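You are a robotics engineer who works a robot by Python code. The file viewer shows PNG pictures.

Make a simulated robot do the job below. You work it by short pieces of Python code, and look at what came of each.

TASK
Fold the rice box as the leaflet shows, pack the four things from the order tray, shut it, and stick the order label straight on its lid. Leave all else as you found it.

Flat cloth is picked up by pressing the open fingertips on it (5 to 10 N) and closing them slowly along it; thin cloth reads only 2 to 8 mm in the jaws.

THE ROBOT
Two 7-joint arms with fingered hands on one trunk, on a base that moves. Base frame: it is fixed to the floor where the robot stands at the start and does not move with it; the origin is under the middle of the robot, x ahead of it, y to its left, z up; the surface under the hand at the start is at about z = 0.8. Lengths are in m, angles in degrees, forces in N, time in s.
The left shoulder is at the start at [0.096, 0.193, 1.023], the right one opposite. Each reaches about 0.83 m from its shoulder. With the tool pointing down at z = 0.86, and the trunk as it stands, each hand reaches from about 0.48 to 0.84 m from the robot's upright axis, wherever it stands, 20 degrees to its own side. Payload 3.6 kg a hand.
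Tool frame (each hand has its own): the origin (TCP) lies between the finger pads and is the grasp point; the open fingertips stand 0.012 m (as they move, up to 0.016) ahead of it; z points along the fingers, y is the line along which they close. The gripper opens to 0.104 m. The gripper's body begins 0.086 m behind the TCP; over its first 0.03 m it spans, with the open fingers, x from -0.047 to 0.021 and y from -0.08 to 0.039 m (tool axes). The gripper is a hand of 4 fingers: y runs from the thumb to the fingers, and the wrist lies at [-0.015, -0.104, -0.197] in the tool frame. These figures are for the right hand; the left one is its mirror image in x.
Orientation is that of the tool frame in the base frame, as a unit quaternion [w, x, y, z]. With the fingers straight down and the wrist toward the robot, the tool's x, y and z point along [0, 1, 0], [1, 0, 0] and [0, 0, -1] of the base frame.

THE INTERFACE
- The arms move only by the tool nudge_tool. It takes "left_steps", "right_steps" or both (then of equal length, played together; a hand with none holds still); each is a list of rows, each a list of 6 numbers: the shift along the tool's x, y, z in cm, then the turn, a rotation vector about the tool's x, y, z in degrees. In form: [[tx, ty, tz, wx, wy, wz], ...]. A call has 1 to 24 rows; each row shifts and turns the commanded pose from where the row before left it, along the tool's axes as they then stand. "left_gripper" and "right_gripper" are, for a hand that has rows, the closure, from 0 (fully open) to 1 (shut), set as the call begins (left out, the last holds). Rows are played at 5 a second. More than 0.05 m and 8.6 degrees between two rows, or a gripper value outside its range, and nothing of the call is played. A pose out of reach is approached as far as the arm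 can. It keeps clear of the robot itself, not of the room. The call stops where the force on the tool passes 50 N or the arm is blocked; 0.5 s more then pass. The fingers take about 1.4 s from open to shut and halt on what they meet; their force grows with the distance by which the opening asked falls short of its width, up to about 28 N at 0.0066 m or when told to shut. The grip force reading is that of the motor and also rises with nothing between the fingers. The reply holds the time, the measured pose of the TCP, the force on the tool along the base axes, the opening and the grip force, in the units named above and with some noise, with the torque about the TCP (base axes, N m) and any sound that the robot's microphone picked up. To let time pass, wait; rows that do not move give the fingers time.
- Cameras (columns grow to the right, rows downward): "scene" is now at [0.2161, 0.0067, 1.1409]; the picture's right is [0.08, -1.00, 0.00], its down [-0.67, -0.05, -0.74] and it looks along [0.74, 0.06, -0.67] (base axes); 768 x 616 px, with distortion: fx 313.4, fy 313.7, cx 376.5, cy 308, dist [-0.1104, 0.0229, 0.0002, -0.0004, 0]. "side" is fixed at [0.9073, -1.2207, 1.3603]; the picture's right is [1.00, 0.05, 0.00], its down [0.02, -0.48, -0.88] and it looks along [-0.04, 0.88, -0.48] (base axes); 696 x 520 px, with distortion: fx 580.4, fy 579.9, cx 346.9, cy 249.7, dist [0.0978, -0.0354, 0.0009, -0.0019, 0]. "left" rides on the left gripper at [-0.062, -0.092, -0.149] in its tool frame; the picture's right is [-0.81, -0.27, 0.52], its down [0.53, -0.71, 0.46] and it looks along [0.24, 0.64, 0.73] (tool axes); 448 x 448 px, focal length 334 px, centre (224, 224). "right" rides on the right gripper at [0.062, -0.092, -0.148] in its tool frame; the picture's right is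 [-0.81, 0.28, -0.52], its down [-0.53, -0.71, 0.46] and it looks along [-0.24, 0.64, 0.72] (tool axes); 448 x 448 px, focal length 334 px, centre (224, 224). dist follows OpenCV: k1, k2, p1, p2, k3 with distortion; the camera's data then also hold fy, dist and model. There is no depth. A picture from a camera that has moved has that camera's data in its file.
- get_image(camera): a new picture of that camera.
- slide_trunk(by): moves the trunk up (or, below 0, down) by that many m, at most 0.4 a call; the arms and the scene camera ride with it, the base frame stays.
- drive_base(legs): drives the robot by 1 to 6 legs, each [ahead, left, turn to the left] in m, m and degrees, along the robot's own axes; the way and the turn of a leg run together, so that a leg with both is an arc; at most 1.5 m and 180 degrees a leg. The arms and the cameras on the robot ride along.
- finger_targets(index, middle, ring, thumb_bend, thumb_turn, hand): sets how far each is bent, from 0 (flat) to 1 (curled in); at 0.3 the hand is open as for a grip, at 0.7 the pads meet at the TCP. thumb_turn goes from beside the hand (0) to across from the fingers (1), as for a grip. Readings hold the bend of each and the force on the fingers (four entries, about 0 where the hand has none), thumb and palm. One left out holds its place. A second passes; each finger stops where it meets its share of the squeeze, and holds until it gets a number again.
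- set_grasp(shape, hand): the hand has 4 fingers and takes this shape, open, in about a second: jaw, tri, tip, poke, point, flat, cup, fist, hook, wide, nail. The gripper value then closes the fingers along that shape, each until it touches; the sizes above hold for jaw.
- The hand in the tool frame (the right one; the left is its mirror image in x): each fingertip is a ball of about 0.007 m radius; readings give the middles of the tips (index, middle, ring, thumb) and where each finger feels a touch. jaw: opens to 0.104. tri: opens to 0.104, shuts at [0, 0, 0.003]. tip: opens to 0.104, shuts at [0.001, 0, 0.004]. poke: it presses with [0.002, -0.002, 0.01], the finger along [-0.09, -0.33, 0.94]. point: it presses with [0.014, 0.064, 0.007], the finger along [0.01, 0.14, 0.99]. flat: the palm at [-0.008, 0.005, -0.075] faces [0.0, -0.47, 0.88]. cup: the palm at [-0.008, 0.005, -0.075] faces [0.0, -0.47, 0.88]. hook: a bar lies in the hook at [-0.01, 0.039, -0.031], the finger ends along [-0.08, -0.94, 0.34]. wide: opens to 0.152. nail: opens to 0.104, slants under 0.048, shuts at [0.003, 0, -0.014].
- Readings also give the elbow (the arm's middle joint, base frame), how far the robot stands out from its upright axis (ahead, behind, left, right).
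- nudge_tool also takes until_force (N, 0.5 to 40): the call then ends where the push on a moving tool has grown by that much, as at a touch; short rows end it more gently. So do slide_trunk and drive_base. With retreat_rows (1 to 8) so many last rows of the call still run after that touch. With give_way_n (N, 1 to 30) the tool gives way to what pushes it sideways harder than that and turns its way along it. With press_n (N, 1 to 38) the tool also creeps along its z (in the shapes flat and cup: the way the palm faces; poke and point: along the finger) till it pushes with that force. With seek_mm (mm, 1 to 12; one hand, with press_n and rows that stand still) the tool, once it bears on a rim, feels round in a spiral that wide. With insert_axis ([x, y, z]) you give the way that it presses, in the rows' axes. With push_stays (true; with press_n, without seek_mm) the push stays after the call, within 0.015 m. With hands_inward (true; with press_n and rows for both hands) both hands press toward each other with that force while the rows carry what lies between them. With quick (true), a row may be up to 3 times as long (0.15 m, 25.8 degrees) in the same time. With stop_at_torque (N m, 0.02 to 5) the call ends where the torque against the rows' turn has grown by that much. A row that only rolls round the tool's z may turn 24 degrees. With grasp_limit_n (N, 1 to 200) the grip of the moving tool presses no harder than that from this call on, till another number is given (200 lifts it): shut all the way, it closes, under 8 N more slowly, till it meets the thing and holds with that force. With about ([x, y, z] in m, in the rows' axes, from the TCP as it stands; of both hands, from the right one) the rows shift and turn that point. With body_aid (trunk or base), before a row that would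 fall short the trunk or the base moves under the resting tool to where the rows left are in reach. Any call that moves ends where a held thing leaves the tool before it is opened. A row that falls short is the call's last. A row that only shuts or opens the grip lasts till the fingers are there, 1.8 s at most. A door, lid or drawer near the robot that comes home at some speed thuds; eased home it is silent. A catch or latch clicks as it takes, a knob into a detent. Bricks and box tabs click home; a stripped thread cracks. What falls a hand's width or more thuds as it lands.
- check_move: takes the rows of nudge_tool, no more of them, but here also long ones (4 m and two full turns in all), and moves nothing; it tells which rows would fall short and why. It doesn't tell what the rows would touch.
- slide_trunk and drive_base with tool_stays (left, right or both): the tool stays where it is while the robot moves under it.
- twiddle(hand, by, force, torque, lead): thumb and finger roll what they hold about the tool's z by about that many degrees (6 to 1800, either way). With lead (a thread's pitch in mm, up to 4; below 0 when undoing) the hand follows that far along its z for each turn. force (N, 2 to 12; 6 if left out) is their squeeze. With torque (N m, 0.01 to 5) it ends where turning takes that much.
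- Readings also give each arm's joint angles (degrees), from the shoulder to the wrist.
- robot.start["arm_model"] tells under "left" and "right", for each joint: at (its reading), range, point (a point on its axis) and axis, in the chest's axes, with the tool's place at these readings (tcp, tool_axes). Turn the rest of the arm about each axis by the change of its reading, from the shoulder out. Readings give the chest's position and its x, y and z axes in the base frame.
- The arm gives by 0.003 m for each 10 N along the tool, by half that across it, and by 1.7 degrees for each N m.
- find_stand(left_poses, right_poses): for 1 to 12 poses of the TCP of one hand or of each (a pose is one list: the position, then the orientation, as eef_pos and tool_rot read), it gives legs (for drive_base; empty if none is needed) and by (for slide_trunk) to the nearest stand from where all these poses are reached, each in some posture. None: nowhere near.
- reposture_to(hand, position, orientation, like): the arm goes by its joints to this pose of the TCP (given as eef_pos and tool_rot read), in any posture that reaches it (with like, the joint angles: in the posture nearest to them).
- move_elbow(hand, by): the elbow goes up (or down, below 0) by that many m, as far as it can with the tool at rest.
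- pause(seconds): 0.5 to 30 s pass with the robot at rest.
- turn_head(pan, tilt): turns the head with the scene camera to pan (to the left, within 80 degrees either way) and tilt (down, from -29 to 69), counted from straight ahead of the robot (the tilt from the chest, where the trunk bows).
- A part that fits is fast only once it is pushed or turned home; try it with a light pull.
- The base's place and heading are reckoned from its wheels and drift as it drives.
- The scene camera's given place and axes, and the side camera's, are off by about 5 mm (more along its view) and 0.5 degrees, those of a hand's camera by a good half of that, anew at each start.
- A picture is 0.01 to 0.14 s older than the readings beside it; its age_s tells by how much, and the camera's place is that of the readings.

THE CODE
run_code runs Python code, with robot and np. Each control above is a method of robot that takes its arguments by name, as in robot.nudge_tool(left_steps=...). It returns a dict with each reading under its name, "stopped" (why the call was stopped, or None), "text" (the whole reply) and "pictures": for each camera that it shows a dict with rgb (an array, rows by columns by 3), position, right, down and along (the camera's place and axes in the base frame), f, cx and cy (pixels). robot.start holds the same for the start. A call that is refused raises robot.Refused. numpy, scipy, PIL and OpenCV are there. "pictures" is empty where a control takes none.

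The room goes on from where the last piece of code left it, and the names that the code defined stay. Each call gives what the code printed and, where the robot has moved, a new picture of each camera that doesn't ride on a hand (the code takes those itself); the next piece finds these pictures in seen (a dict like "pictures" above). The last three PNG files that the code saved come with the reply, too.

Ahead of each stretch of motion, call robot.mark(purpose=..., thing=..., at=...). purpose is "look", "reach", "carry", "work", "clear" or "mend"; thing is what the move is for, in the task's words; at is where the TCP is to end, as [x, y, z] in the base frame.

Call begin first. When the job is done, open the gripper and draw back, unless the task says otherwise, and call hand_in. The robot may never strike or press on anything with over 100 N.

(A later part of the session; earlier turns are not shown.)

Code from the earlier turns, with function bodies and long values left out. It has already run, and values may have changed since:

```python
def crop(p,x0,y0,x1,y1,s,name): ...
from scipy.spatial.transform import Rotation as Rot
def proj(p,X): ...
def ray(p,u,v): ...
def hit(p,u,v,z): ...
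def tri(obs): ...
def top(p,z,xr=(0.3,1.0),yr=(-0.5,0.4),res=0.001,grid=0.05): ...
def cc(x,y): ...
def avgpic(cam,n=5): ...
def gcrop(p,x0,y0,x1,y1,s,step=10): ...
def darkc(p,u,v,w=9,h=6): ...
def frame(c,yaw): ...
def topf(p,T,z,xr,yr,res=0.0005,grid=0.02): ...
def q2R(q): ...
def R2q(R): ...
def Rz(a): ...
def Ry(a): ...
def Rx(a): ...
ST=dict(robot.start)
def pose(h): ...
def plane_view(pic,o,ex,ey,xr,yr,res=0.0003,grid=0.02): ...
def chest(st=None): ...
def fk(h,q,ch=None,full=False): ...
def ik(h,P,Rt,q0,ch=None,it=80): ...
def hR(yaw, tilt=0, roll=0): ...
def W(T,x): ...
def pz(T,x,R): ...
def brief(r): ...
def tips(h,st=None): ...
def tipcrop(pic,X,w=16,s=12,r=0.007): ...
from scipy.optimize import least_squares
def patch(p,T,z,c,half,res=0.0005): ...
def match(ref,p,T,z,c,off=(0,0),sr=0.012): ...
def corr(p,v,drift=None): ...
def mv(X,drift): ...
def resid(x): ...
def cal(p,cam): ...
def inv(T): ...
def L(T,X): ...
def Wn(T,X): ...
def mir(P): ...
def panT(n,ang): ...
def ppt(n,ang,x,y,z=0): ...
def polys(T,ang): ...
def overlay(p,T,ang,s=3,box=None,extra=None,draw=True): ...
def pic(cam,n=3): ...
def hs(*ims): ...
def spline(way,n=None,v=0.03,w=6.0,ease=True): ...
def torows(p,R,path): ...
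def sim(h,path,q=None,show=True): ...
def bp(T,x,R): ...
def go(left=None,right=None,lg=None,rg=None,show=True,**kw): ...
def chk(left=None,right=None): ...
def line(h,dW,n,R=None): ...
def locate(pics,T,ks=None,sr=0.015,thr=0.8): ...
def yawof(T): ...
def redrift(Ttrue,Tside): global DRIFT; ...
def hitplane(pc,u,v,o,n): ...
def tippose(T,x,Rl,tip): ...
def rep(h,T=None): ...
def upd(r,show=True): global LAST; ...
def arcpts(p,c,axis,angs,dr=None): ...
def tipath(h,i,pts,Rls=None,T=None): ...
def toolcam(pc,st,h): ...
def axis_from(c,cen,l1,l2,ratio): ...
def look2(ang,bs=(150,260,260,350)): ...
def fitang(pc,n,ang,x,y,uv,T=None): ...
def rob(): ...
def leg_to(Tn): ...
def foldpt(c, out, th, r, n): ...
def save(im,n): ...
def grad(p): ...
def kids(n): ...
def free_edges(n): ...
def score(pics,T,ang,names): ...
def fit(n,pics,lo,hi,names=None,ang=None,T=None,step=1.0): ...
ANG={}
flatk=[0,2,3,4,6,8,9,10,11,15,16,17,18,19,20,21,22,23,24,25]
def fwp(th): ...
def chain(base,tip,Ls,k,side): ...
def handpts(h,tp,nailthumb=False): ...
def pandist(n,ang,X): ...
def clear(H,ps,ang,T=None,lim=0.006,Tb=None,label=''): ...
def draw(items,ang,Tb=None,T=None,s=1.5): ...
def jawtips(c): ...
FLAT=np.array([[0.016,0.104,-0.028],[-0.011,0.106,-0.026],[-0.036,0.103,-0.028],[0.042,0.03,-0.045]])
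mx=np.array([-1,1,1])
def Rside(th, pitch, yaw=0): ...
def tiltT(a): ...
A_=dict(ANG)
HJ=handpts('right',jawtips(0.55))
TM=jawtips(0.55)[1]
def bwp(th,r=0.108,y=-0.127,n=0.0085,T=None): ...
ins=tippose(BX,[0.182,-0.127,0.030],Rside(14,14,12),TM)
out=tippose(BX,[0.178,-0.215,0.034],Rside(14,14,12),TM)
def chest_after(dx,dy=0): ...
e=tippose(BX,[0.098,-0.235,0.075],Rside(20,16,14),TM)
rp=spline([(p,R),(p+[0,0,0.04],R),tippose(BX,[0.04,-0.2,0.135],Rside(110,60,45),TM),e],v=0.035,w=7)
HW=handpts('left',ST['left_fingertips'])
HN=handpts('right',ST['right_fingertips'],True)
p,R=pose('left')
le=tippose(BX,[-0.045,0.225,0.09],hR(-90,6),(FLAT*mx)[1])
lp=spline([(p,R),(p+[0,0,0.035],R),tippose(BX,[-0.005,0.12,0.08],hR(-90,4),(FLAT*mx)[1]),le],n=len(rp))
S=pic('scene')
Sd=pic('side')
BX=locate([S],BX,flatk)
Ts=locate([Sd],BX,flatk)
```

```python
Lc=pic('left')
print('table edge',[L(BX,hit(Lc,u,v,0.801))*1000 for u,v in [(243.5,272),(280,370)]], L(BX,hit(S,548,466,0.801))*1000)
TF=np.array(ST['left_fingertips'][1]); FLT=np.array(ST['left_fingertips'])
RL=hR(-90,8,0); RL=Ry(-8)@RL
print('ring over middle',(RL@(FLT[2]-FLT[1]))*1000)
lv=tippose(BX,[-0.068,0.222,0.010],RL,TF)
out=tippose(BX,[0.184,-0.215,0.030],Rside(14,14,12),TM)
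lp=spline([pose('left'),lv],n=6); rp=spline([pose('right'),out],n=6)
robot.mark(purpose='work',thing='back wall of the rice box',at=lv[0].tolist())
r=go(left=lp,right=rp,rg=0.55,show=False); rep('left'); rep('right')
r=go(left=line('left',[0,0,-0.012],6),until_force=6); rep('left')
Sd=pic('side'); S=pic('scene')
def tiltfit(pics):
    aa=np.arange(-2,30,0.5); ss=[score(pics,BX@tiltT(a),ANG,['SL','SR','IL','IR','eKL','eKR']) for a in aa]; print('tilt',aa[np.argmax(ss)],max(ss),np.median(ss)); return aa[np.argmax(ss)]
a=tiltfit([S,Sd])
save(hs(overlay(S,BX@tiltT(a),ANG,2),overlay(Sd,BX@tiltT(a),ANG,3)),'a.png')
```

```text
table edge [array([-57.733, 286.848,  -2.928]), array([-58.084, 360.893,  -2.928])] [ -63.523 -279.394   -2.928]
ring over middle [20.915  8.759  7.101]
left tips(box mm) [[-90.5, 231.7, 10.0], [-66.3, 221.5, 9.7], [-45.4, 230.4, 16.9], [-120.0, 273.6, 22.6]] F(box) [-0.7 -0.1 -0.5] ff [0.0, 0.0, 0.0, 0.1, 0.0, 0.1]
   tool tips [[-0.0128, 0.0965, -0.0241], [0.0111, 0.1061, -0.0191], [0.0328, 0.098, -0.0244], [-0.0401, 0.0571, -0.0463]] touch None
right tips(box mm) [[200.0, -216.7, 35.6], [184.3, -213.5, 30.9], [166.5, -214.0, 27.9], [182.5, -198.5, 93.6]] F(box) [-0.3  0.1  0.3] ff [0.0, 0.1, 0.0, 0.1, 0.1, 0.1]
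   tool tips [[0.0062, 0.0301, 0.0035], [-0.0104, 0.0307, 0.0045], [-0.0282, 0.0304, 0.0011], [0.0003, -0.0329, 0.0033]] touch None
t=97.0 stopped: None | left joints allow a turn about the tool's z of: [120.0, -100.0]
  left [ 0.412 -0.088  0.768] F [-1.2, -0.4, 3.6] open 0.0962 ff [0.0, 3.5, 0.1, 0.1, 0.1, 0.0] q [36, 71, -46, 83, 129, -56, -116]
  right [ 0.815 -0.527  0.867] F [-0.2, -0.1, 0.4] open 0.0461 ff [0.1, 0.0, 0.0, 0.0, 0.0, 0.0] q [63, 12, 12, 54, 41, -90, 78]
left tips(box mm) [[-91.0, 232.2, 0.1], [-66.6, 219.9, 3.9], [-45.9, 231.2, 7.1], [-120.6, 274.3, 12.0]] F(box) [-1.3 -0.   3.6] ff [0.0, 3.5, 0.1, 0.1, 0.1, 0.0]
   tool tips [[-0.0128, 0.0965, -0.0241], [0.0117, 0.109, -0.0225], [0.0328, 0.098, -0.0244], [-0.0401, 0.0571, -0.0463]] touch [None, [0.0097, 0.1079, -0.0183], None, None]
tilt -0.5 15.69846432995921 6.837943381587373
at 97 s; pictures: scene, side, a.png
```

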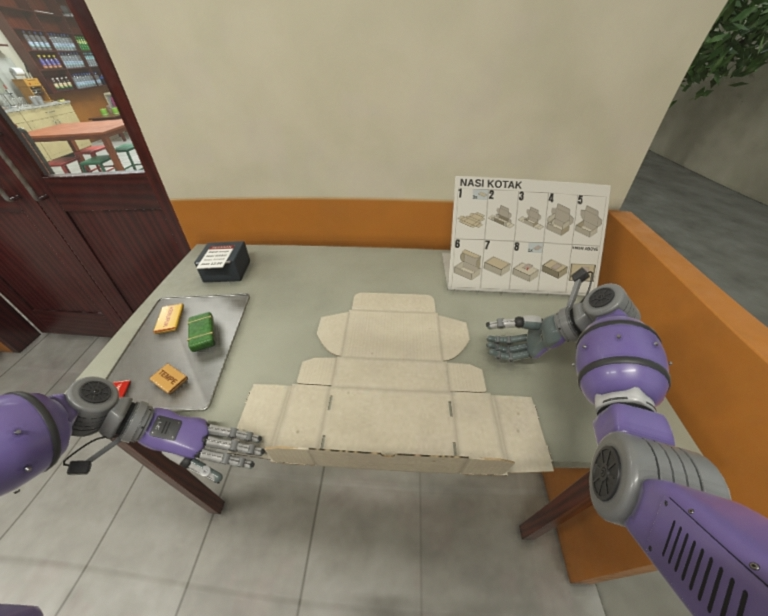

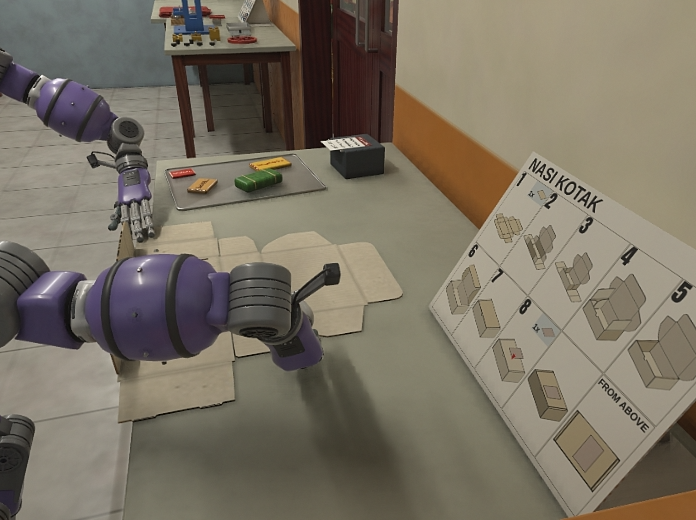

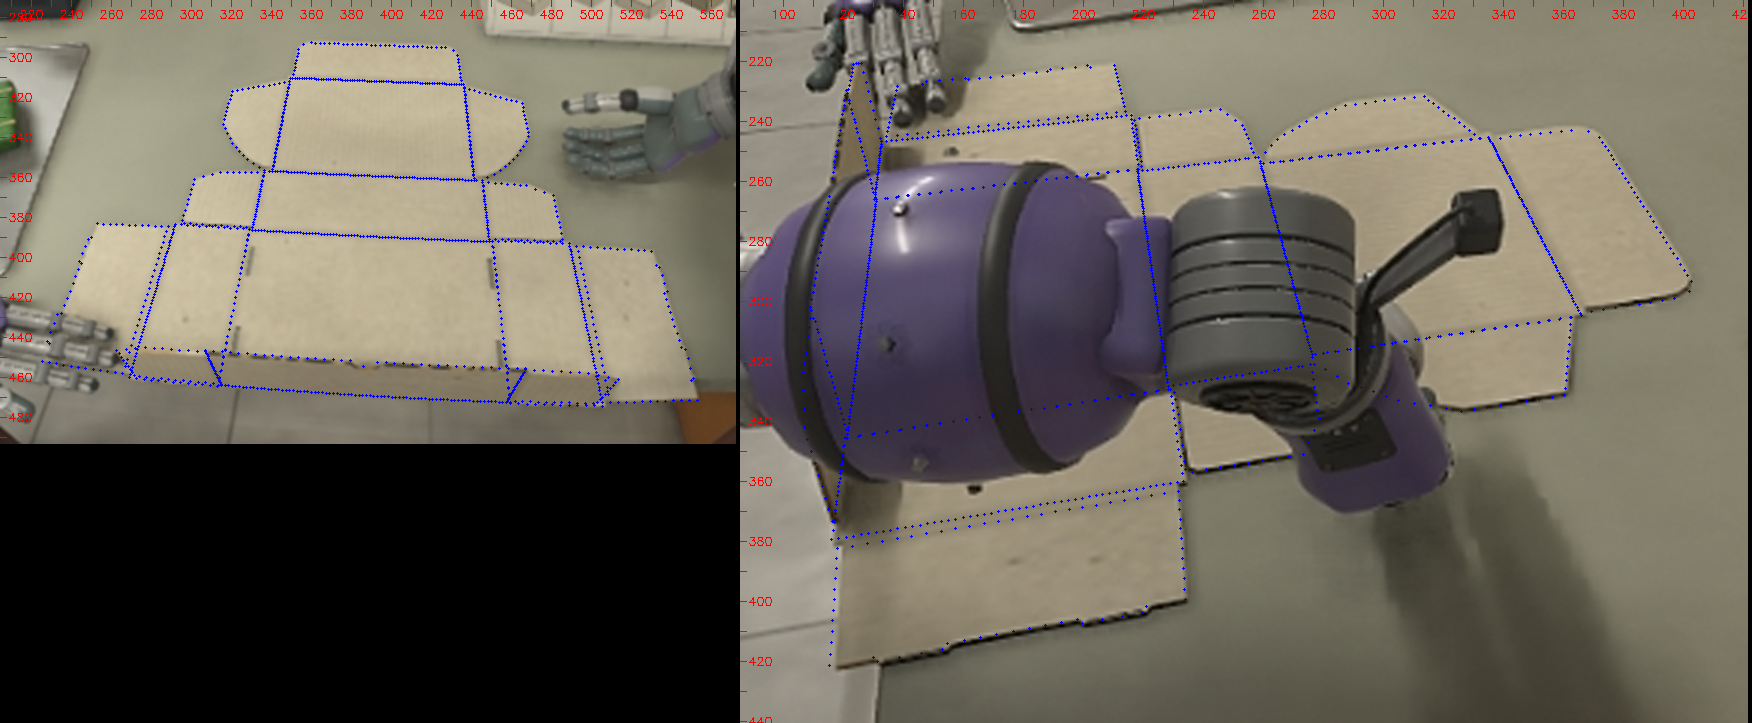

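```python
XE=-0.058
RL=Ry(-22)@hR(-90,4,0)
TFd=np.array(ST['left_fingertips'][1])
a=tippose(BX,[-0.0735,0.219,0.008],RL,TF)
r=go(left=spline([pose('left'),a],n=3),show=False); rep('left')
r=go(left=line('left',[0,0,-0.016],8),until_force=11); rep('left')
Sd=pic('side'); S=pic('scene'); a=tiltfit([S,Sd])
save(hs(overlay(S,BX@tiltT(a),ANG,2),overlay(Sd,BX@tiltT(a),ANG,3)),'a.png')
```

```text
left tips(box mm) [[-97.6, 229.5, 2.2], [-72.7, 221.6, 5.1], [-55.4, 227.9, 19.4], [-130.3, 270.1, 10.7]] F(box) [0.6 0.7 1.9] ff [0.1, 2.1, 0.0, 0.1, 0.0, 0.1]
   tool tips [[-0.0128, 0.0965, -0.0241], [0.0114, 0.1039, -0.0171], [0.0328, 0.098, -0.0244], [-0.0401, 0.0571, -0.0463]] touch [None, [0.009, 0.1031, -0.012], None, None]
t=100.2 stopped: None | left joints allow a turn about the tool's z of: [190.0, -180.0]
  left [ 0.412 -0.089  0.769] F [-0.2, 0.6, 4.6] open 0.0962 ff [0.1, 5.3, 0.0, 0.0, 0.0, 0.0] q [24, 78, -41, 94, 135, -38, -131]
  right [ 0.815 -0.527  0.868] F [0.0, 0.2, -0.1] open 0.0461 ff [0.0, 0.1, 0.0, 0.0, 0.0, 0.0] q [63, 12, 12, 54, 41, -90, 78]
left tips(box mm) [[-98.4, 229.9, -9.8], [-77.2, 218.0, -3.1], [-56.3, 228.2, 7.7], [-130.6, 271.1, -2.5]] F(box) [-0.   0.6  4.6] ff [0.1, 5.3, 0.0, 0.0, 0.0, 0.0]
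   tool tips [[-0.0128, 0.0965, -0.0241], [0.0094, 0.1081, -0.0214], [0.0328, 0.098, -0.0244], [-0.0401, 0.0571, -0.0463]] touch [None, [0.0093, 0.1067, -0.0164], None, None]
tilt 17.0 13.200247985136984 8.653025835668547
at 101 s; pictures: scene, side, a.png
```

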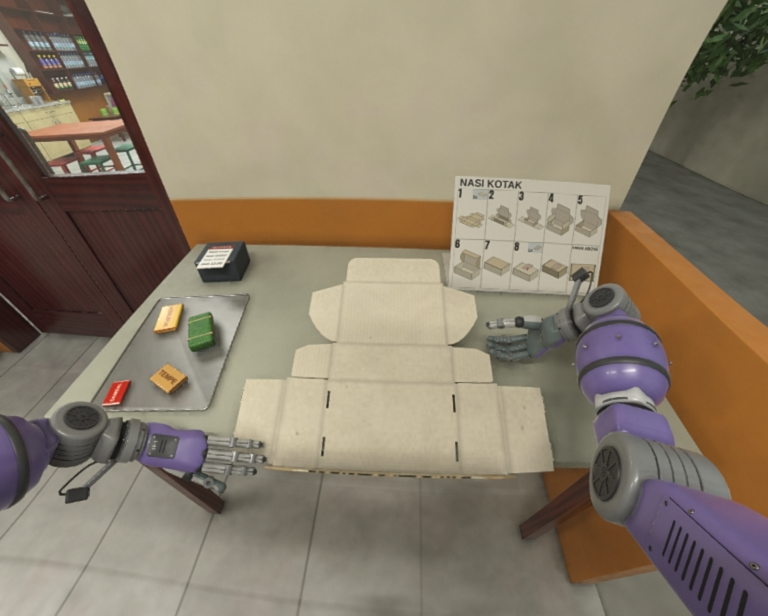

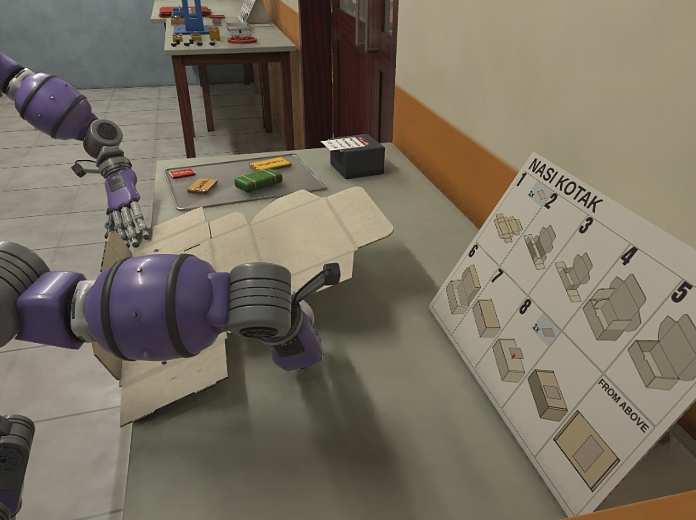

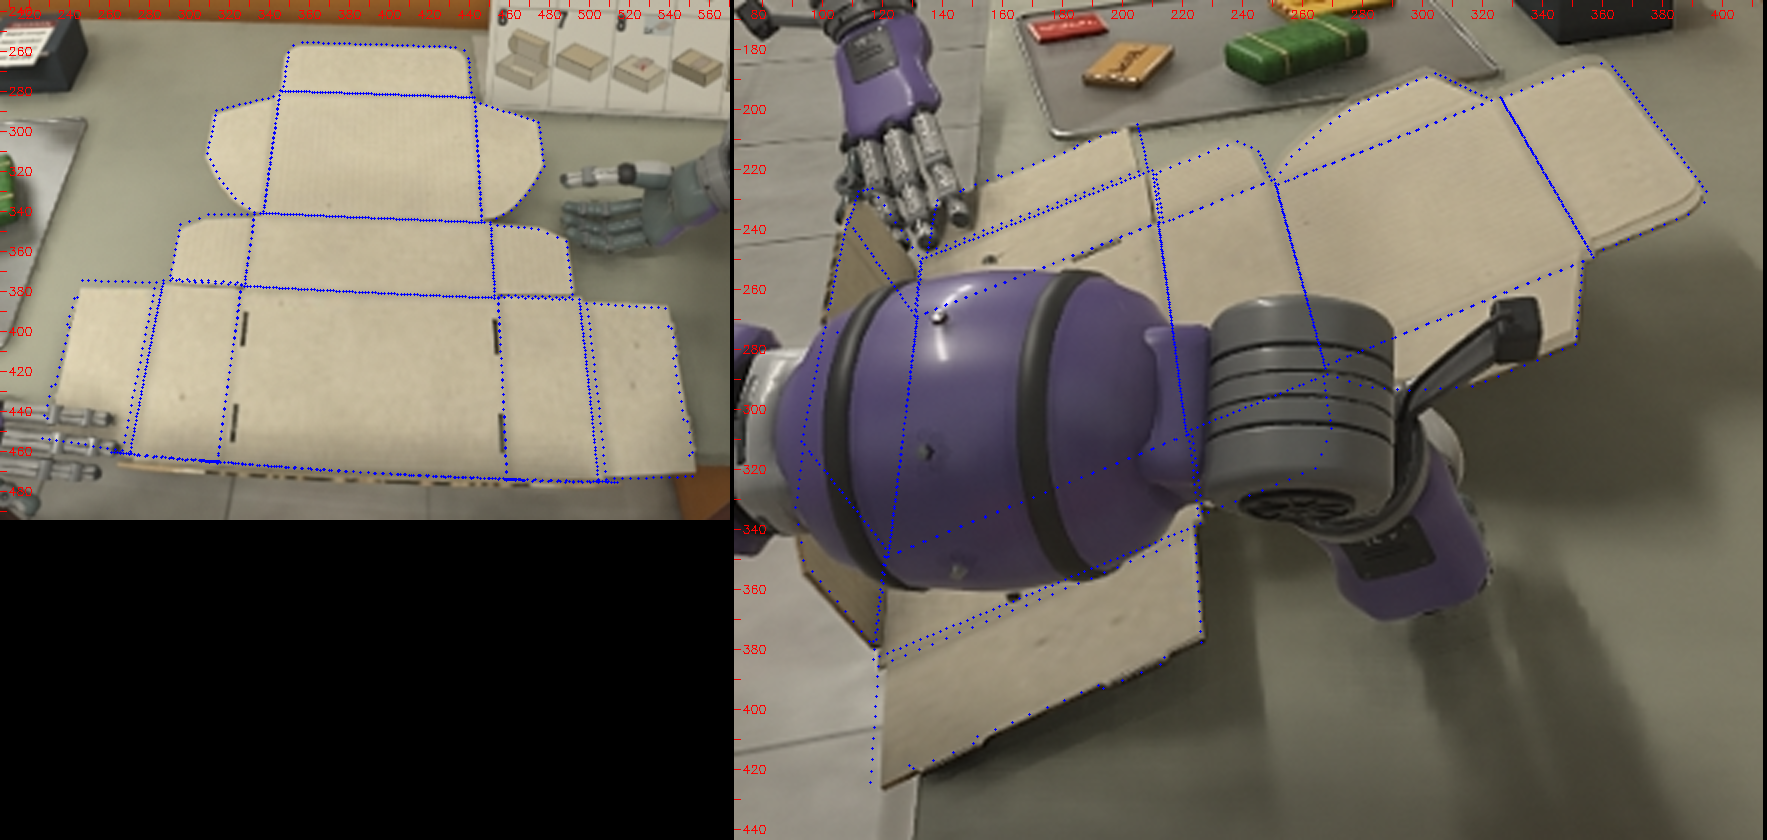

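```python
S=pic('scene',1); Sd=pic('side',1); a=tiltfit([S,Sd])
HJ=handpts('right',ST['right_fingertips']); TM=np.array(ST['right_fingertips'][1])
Tb=tiltT(a)
x=W(Tb,[0.186,-0.127,-0.019])
ins=tippose(BX,x,Rside(a+2,14,12),TM)
mid=tippose(BX,x+[0,-0.06,-0.006],Rside(a,14,12),TM)
rp=spline([pose('right'),mid,ins],n=6)
for ps in rp: clear(HJ,ps,ANG,Tb=Tb)
robot.mark(purpose='reach',thing='back wall of the rice box',at=ins[0].tolist())
chk(right=rp)
r=go(right=rp); rep('right'); rep('left')
S=pic('scene',1); Sd=pic('side',1); a=tiltfit([S,Sd])
```

```text
tilt 17.0 13.433554311691696 8.701796198913357
 
 
 
 
 
 ringP-eKR:2
every row is in reach
right fingertips at the last pose, as now bent (base frame): [[0.799, -0.446, 0.862], [0.783, -0.448, 0.857], [0.768, -0.455, 0.851], [0.773, -0.435, 0.917]]
t=102.3 stopped: None | right joints allow a turn about the tool's z of: [40.0, -110.0]
  left [ 0.413 -0.089  0.767] F [-1.9, 0.0, 4.4] open 0.0962 ff [0.0, 5.4, 0.0, 0.1, 0.1, 0.0] q [24, 77, -41, 94, 135, -38, -131]
  right [ 0.785 -0.444  0.889] F [-0.1, 1.2, 0.5] open 0.046 ff [0.0, 0.1, 0.0, 0.0, 0.0, 0.0] q [57, 12, -6, 71, 50, -82, 94]
right tips(box mm) [[197.1, -129.4, 58.6], [181.8, -126.5, 52.6], [164.3, -127.5, 48.1], [174.7, -110.5, 114.7]] F(box) [0.2 1.2 0.5] ff [0.0, 0.1, 0.0, 0.0, 0.0, 0.0]
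   tool tips [[0.0062, 0.0301, 0.0035], [-0.0104, 0.0307, 0.0045], [-0.0282, 0.0304, 0.0011], [0.0003, -0.0329, 0.0033]] touch None
left tips(box mm) [[-98.1, 228.7, -12.6], [-75.6, 219.3, -7.6], [-56.0, 226.6, 4.9], [-130.0, 270.1, -5.0]] F(box) [-1.8  0.5  4.4] ff [0.0, 5.4, 0.0, 0.1, 0.1, 0.0]
   tool tips [[-0.0128, 0.0965, -0.0241], [0.01, 0.1052, -0.0196], [0.0328, 0.098, -0.0244], [-0.0401, 0.0571, -0.0463]] touch [None, [0.0098, 0.1049, -0.0141], None, None]
tilt 17.0 7.400400766679309 6.135609140291958
at 102 s; pictures: scene, side
```

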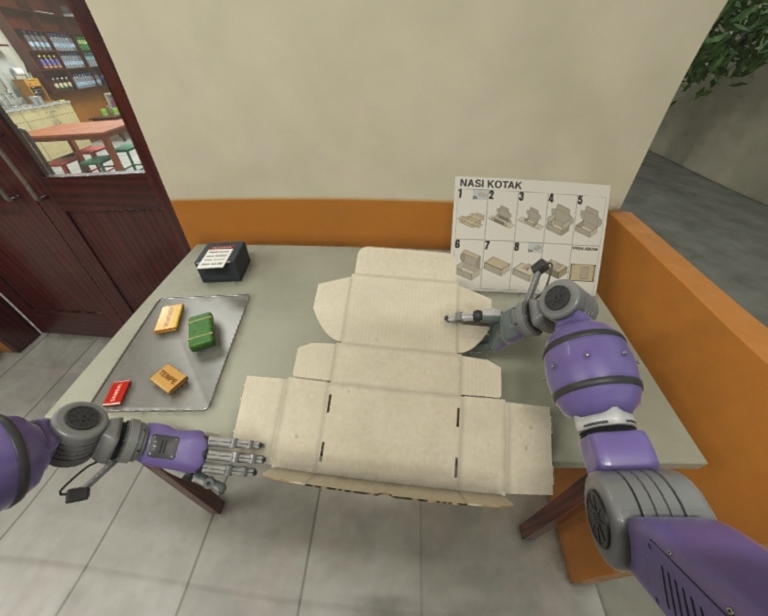

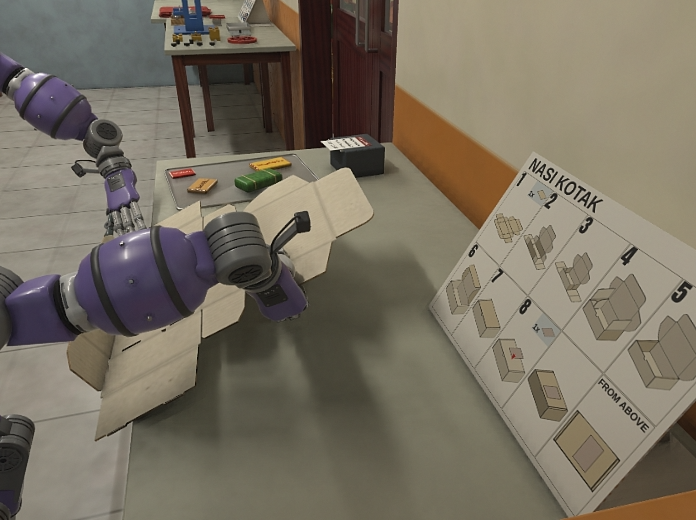

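```python
robot.mark(purpose='mend',thing='rice box blank',at=pose('right')[0].tolist())
r=upd(robot.nudge_tool(right_steps=[[0]*6],right_gripper=1.0,grasp_limit_n=12)); rep('right'); rep('left')
S=pic('scene',1); Sd=pic('side',1); Rr=pic('right',1); Lc=pic('left',1)
save(hs(gcrop(S,220,220,580,540,3),gcrop(Sd,50,150,390,460,2)),'a.png')
save(hs(gcrop(Lc,0,0,448,448,2),gcrop(Rr,0,0,448,448,2)),'b.png')
```

```text
t=105.0 stopped: None | right joints allow a turn about the tool's z of: [40.0, -110.0]
  left [ 0.413 -0.089  0.767] F [-2.0, 0.4, 4.7] open 0.0962 ff [0.1, 5.1, 0.0, 0.1, 0.0, 0.1] q [24, 77, -41, 94, 135, -38, -131]
  right [ 0.785 -0.445  0.889] F [-0.8, -0.4, 0.4] open 0.0006 ff [5.5, 1.2, 2.0, 0.1, 9.2, 0.8] q [57, 12, -6, 71, 50, -82, 94]
right tips(box mm) [[187.7, -121.5, 86.4], [173.6, -119.7, 80.4], [155.8, -120.1, 75.0], [179.2, -117.8, 96.9]] F(box) [-0.9 -0.2  0.4] ff [5.5, 1.2, 2.0, 0.1, 9.2, 0.8]
   tool tips [[0.0051, -0.0004, 0.0026], [-0.0103, 0.0008, 0.0029], [-0.0287, 0.0011, 0.0001], [-0.0001, -0.0134, 0.0019]] touch [[0.0053, -0.0048, -0.0012], [-0.0112, -0.0053, 0.0005], [-0.0273, -0.0038, -0.0008], [0.0, -0.0089, 0.0031]]
left tips(box mm) [[-98.3, 229.2, -12.9], [-75.2, 219.1, -7.2], [-56.2, 227.0, 4.6], [-130.2, 270.6, -5.3]] F(box) [-1.8  1.   4.7] ff [0.1, 5.1, 0.0, 0.1, 0.0, 0.1]
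   tool tips [[-0.0128, 0.0965, -0.0241], [0.0109, 0.1059, -0.0199], [0.0328, 0.098, -0.0244], [-0.0401, 0.0571, -0.0463]] touch [None, [0.0102, 0.1058, -0.0149], None, None]
at 105 s; pictures: scene, side, a.png, b.png
```

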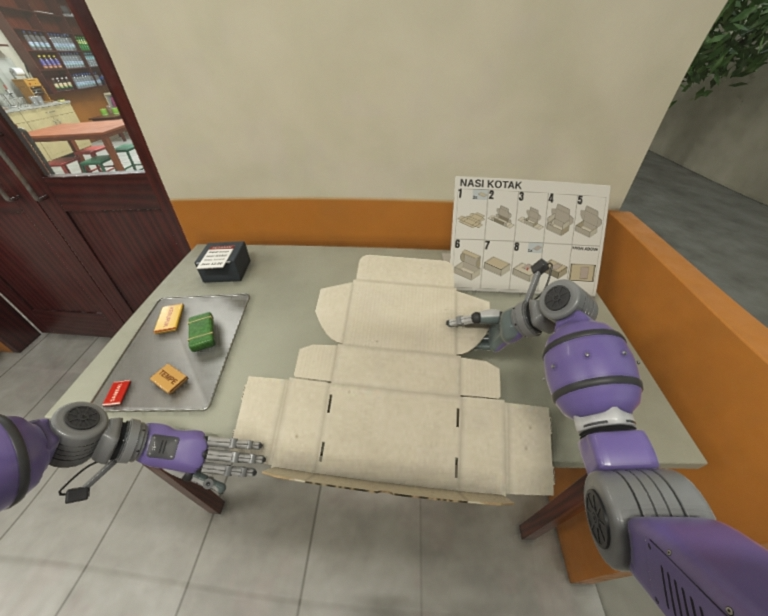

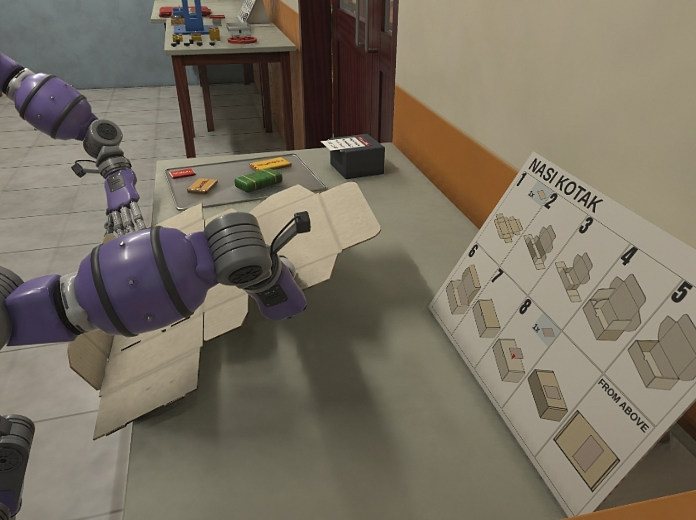

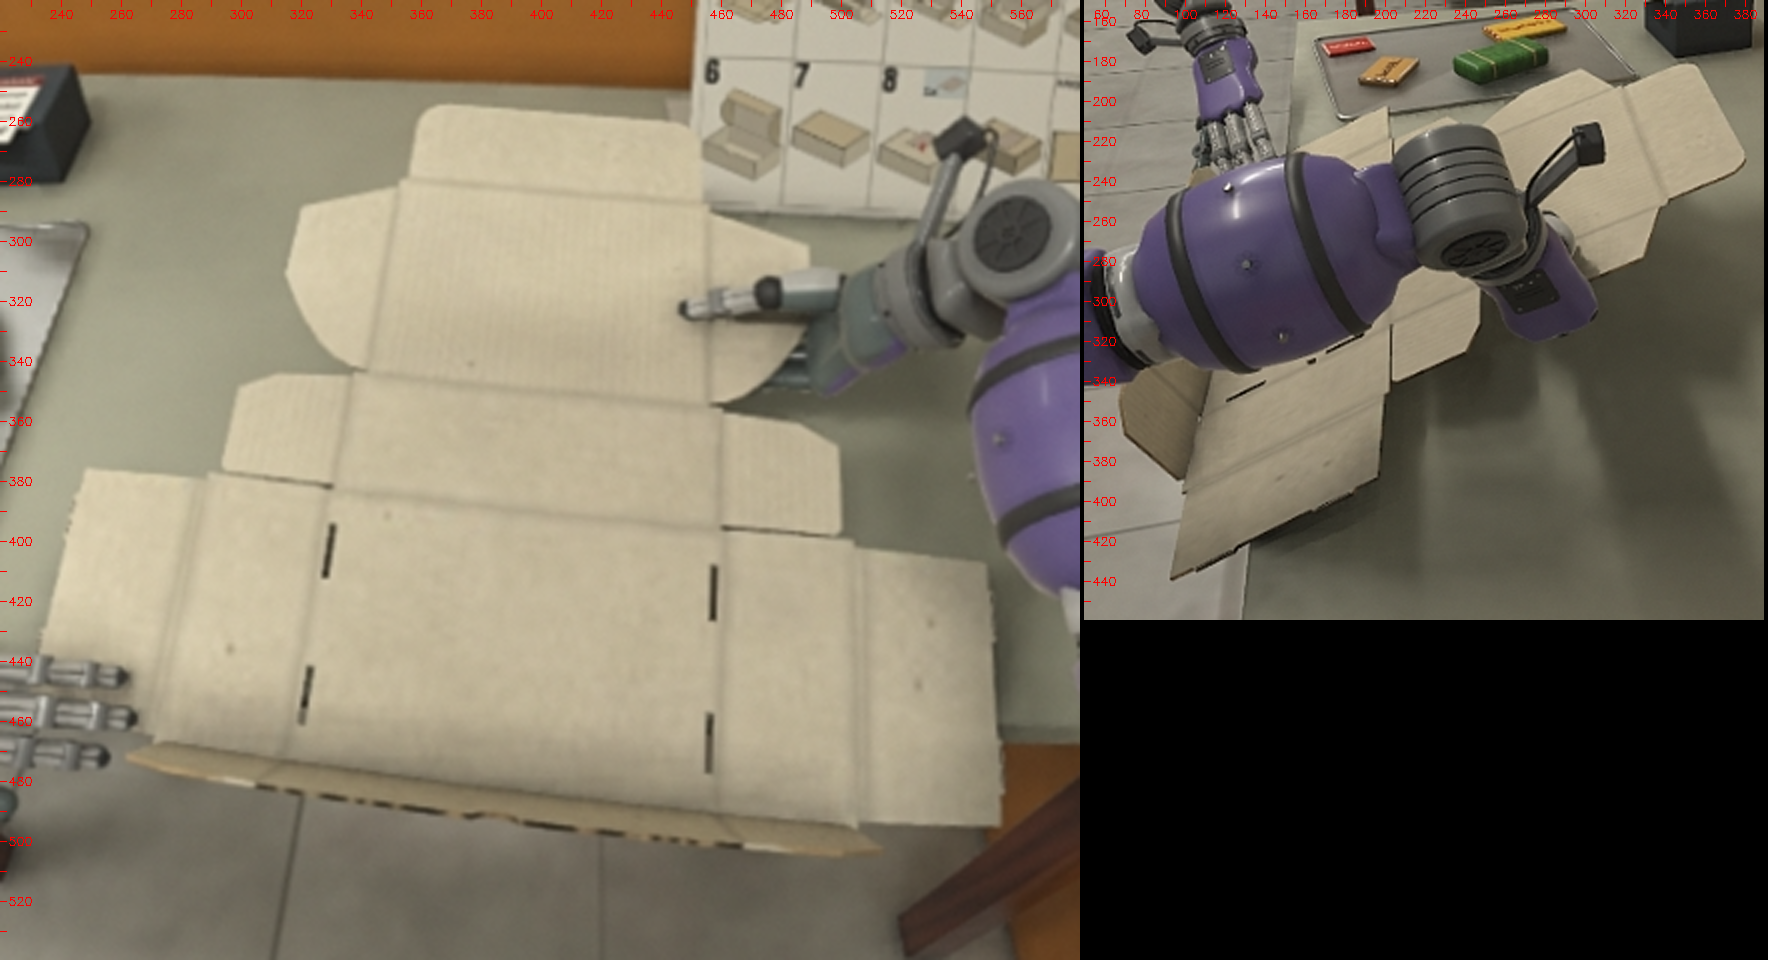

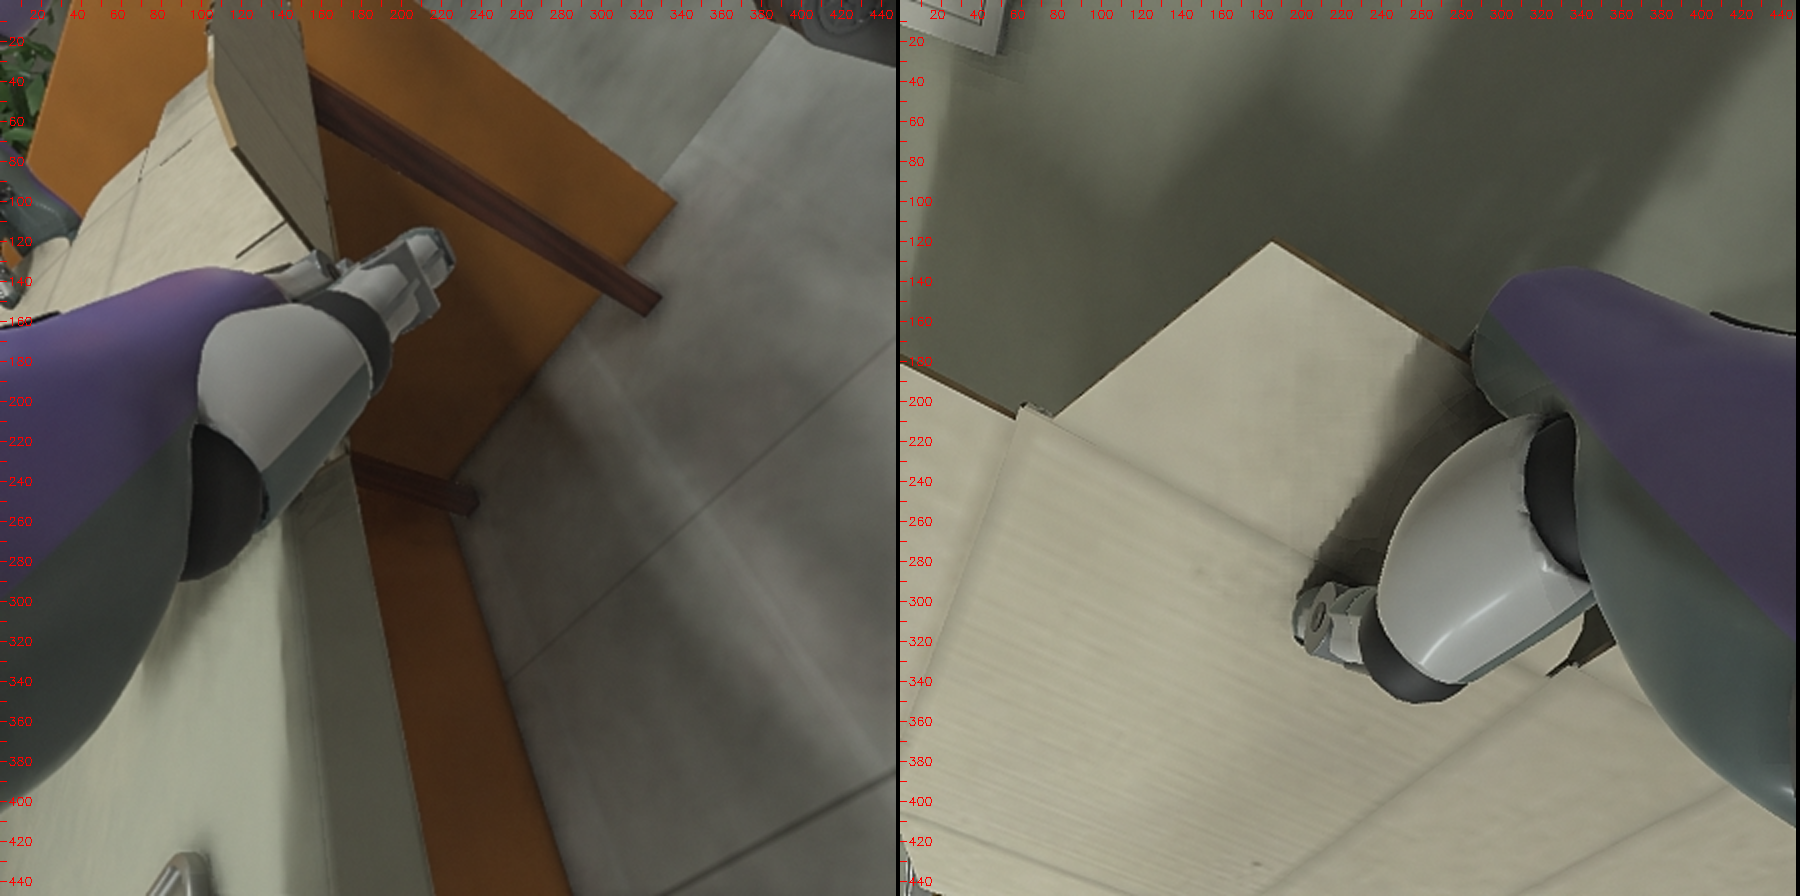

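```python
def T6(v):
    T=np.eye(4); T[:3,:3]=Rot.from_rotvec(v[3:6]).as_matrix(); T[:3,3]=v[:3]; return T
def fitpts(obs,T0,ang,free=(),planar=False):
    def un(v):
        vv=v[:6].copy()
        if planar: vv[2:5]=0
        return T0@T6(vv),{**ang,**{n:ang.get(n,0)+100*v[6+i] for i,n in enumerate(free)}}
    def f(v):
        T,a=un(v); return np.concatenate([proj(p,W(T,ppt(n,a,x,y)))-[u,w] for p,n,x,y,u,w in obs]+[v[:6]*1e-3])
    s=least_squares(f,np.zeros(6+len(free)),x_scale=0.01); T,a=un(s.x); print('res',s.fun[:-6].round(1)); return T,a
obs=[(S,'base',42,116.5,329.2,402.8),(S,'base',-42,116.5,321.5,450.8),(S,'base',42,-116.5,457.5,416.8),(S,'base',-42,-116.5,455.8,467.2),
(S,'IL',74,284,248.5,375.5),(S,'IR',74,-284,548.2,407.5),(S,'IR',-74,-284,553.2,494.2),(Sd,'IR',-74,-284,93.8,439.2),(Sd,'IR',74,-284,196.8,387.8),(Sd,'IL',74,284,202.2,203.8),
(S,'lid',311,111,352.8,279.5),(S,'wL',281,181,320,288.2),(S,'wR',281,-181,488.5,300.8),(Rr,'wR',281,-181,185.5,120),(Rr,'lid',311,-111,61,202)]
Tn,an=fitpts(obs,BX@tiltT(20),{'F':87},free=('K','lid'))
D=inv(BX)@Tn; print(D[:3,3]*1000,Rot.from_matrix(D[:3,:3]).as_euler('ZYX',degrees=True),an)
print('pinch on lid at',L(Tn@panT('lid',an),tips('right'))*1000, 'left tip',L(Tn,tips('left')[1])*1000)
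save(hs(overlay(S,Tn,an,3),overlay(Sd,Tn,an,2)),'a.png')
```

```text
res [-0.1 -0.1  0.1 -0.3 -1.  -0.5 -1.1 -0.9  0.2 -0.2 -0.6 -1.6 -1.   0.2 -0.7 -0.1  0.4 -1.4  0.2  0.1  0.5  1.3 -0.3  1.  -0.5  2.   0.  -3.8  0.9  4.2]
[-21.     -3.654  11.167] [ -3.514 -24.488   0.687] {'F': 87, 'K': np.float64(5.994450058959226), 'lid': np.float64(-16.3390774060467)}
pinch on lid at [[ 231.638 -105.09   -14.582]
 [ 216.409 -104.099  -16.989]
 [ 197.879 -105.614  -17.898]
 [ 225.702 -101.714   -2.339]] left tip [-69.279 219.122   8.736]
at 105 s; pictures: a.png
```

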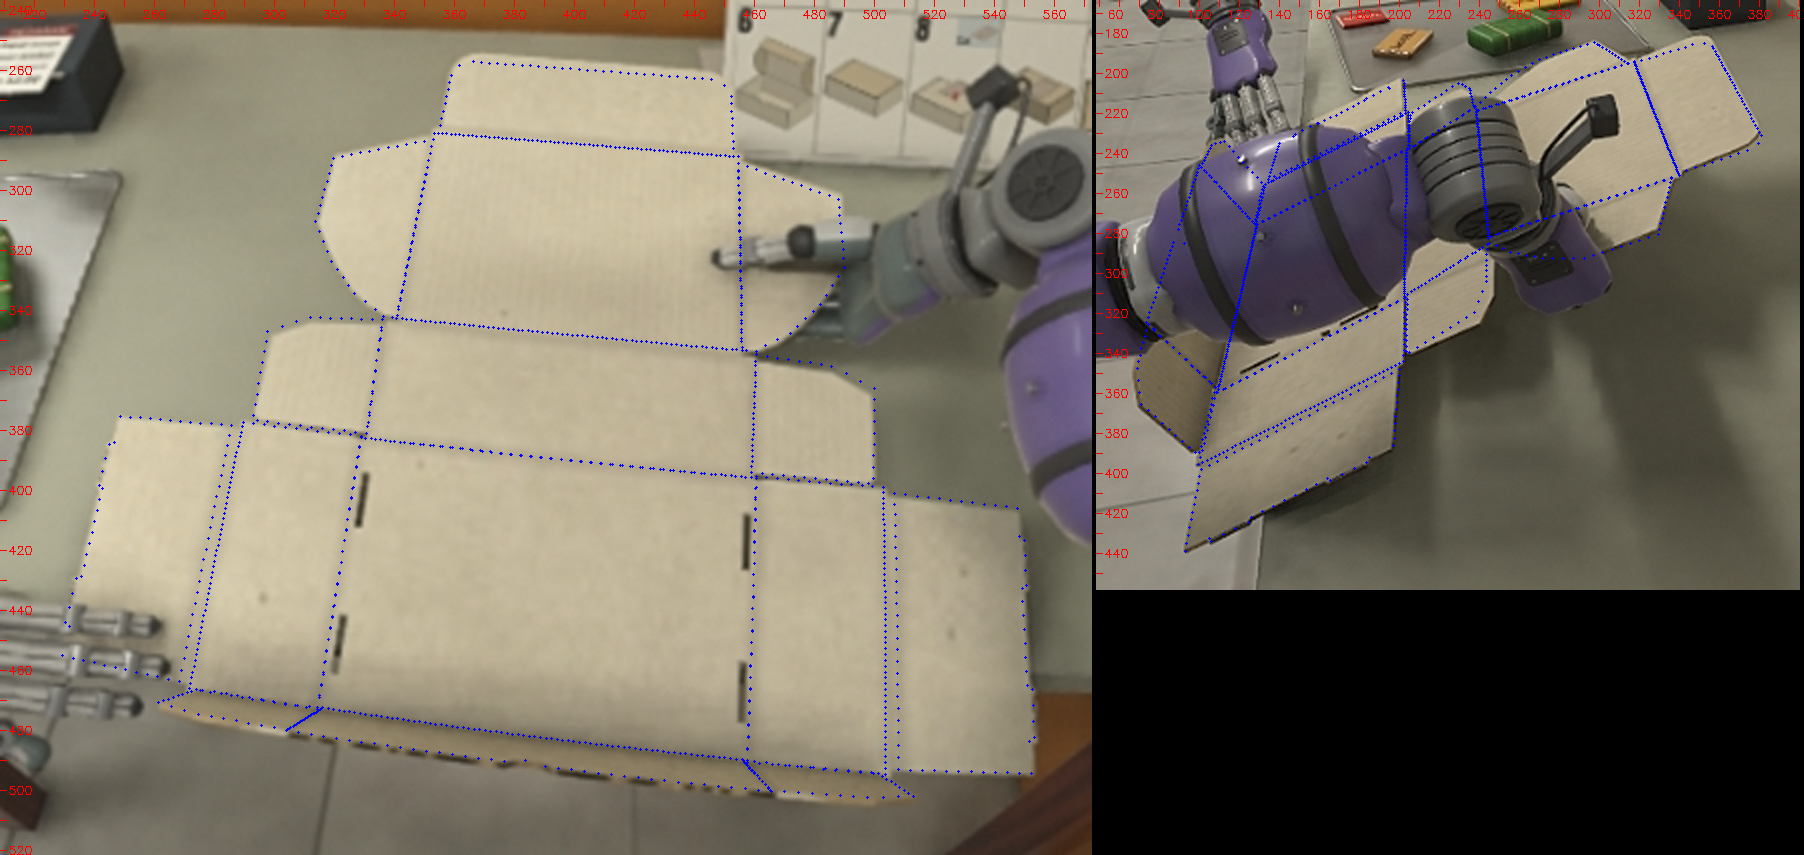

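```python
def rigid(M,ps): return (W(M,ps[0]),M[:3,:3]@ps[1])
p0=pose('right')
T1=BX@frame([-0.002,0,0],0)@tiltT(22)
a=rigid(T1@inv(Tn),p0); print(L(BX,a[0])-L(BX,p0[0]))
robot.mark(purpose='mend',thing='rice box blank',at=a[0].tolist())
r=go(right=spline([p0,a],n=5),grasp_limit_n=22,rg=1.0); rep('right'); rep('left')
T2=BX@frame([-0.002,0,0],0)@tiltT(11)
b=rigid(T2@inv(Tn),p0)
p,R=pose('left')
lp=spline([(p,R),(p+[0,0,0.028],R),tippose(BX,[-0.05,0.222,0.05],Ry(-12)@hR(-90,4),TF)],n=7)
rp=[a]*2+spline([a,b],n=5)
HF=handpts('left',FLT)
r=go(left=lp,right=rp,right_from=a); rep('right'); rep('left')
S=pic('scene'); Sd=pic('side')
save(hs(overlay(S,T2,ANG,3),overlay(Sd,T2,ANG,2)),'a.png')
```

```text
[0.023 0.016 0.002]
t=106.5 stopped: None | right joints allow a turn about the tool's z of: [30.0, -100.0]
  left [ 0.413 -0.09   0.767] F [-1.0, -1.6, 3.8] open 0.0962 ff [0.0, 4.3, 0.0, 0.1, 0.1, 0.0] q [24, 78, -41, 94, 135, -38, -131]
  right [ 0.8   -0.422  0.891] F [-0.6, -0.1, -1.7] open 0.0 ff [11.7, 4.6, 3.0, 0.0, 19.4, 0.6] q [66, 12, -11, 59, 53, -81, 91]
right tips(box mm) [[208.9, -103.6, 89.0], [194.0, -102.5, 84.4], [176.9, -102.6, 79.3], [200.6, -100.1, 97.3]] F(box) [-0.6  0.1 -1.7] ff [11.7, 4.6, 3.0, 0.0, 19.4, 0.6]
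   tool tips [[0.0057, -0.001, 0.0025], [-0.0099, -0.0007, 0.0026], [-0.0277, -0.0002, 0.0014], [-0.0002, -0.0117, 0.0026]] touch [[0.0062, -0.005, 0.0026], [-0.0097, -0.0042, 0.0008], [-0.0265, -0.0053, -0.0015], [-0.0002, -0.0097, 0.0032]]
left tips(box mm) [[-98.5, 228.6, -13.1], [-75.8, 217.6, -7.0], [-56.3, 226.4, 4.2], [-130.3, 270.1, -5.4]] F(box) [-1.4 -1.2  3.8] ff [0.0, 4.3, 0.0, 0.1, 0.1, 0.0]
   tool tips [[-0.0128, 0.0965, -0.0241], [0.0107, 0.1069, -0.0205], [0.0328, 0.098, -0.0244], [-0.0401, 0.0571, -0.0463]] touch [None, [0.0114, 0.1057, -0.0153], None, None]
t=108.4 stopped: None | right hand out of reach, approached as far as the arm can: row 7 (row 7: the arm is stretched; short by 0.004 m and 1.0 degrees) left joints allow a turn about the tool's z of: [130.0, -40.0] right joints allow a turn about the tool's z of: [0.0, -90.0]
  left [ 0.428 -0.08   0.827] F [0.3, 0.0, -0.2] open 0.0962 ff [0.0, 0.1, 0.0, 0.1, 0.1, 0.0] q [34, 80, -40, 96, 124, -51, -107]
  right [ 0.813 -0.419  0.841] F [-0.8, 0.0, -0.7] open 0.0 ff [11.1, 5.3, 2.0, 0.0, 17.7, 0.2] q [84, 6, -12, 15, 53, -74, 77]
right tips(box mm) [[222.3, -104.4, 38.0], [206.5, -103.9, 36.8], [188.0, -104.9, 34.9], [216.7, -101.4, 47.9]] F(box) [-0.8  0.2 -0.7] ff [11.1, 5.3, 2.0, 0.0, 17.7, 0.2]
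   tool tips [[0.0057, -0.001, 0.0025], [-0.0102, -0.0012, 0.0018], [-0.0287, -0.0005, -0.0003], [0.0009, -0.0117, 0.0021]] touch [[0.0065, -0.0051, 0.0017], [-0.0085, -0.0057, 0.0012], [-0.0266, -0.006, -0.0015], [0.0006, -0.0085, 0.003]]
left tips(box mm) [[-74.8, 232.5, 48.6], [-50.9, 222.2, 48.9], [-30.3, 231.3, 58.5], [-106.0, 272.9, 62.5]] F(box) [ 0.3 -0.1 -0.2] ff [0.0, 0.1, 0.0, 0.1, 0.1, 0.0]
   tool tips [[-0.0128, 0.0965, -0.0241], [0.0106, 0.1067, -0.0189], [0.0328, 0.098, -0.0244], [-0.0401, 0.0571, -0.0463]] touch None
at 108 s; pictures: scene, side, a.png
```

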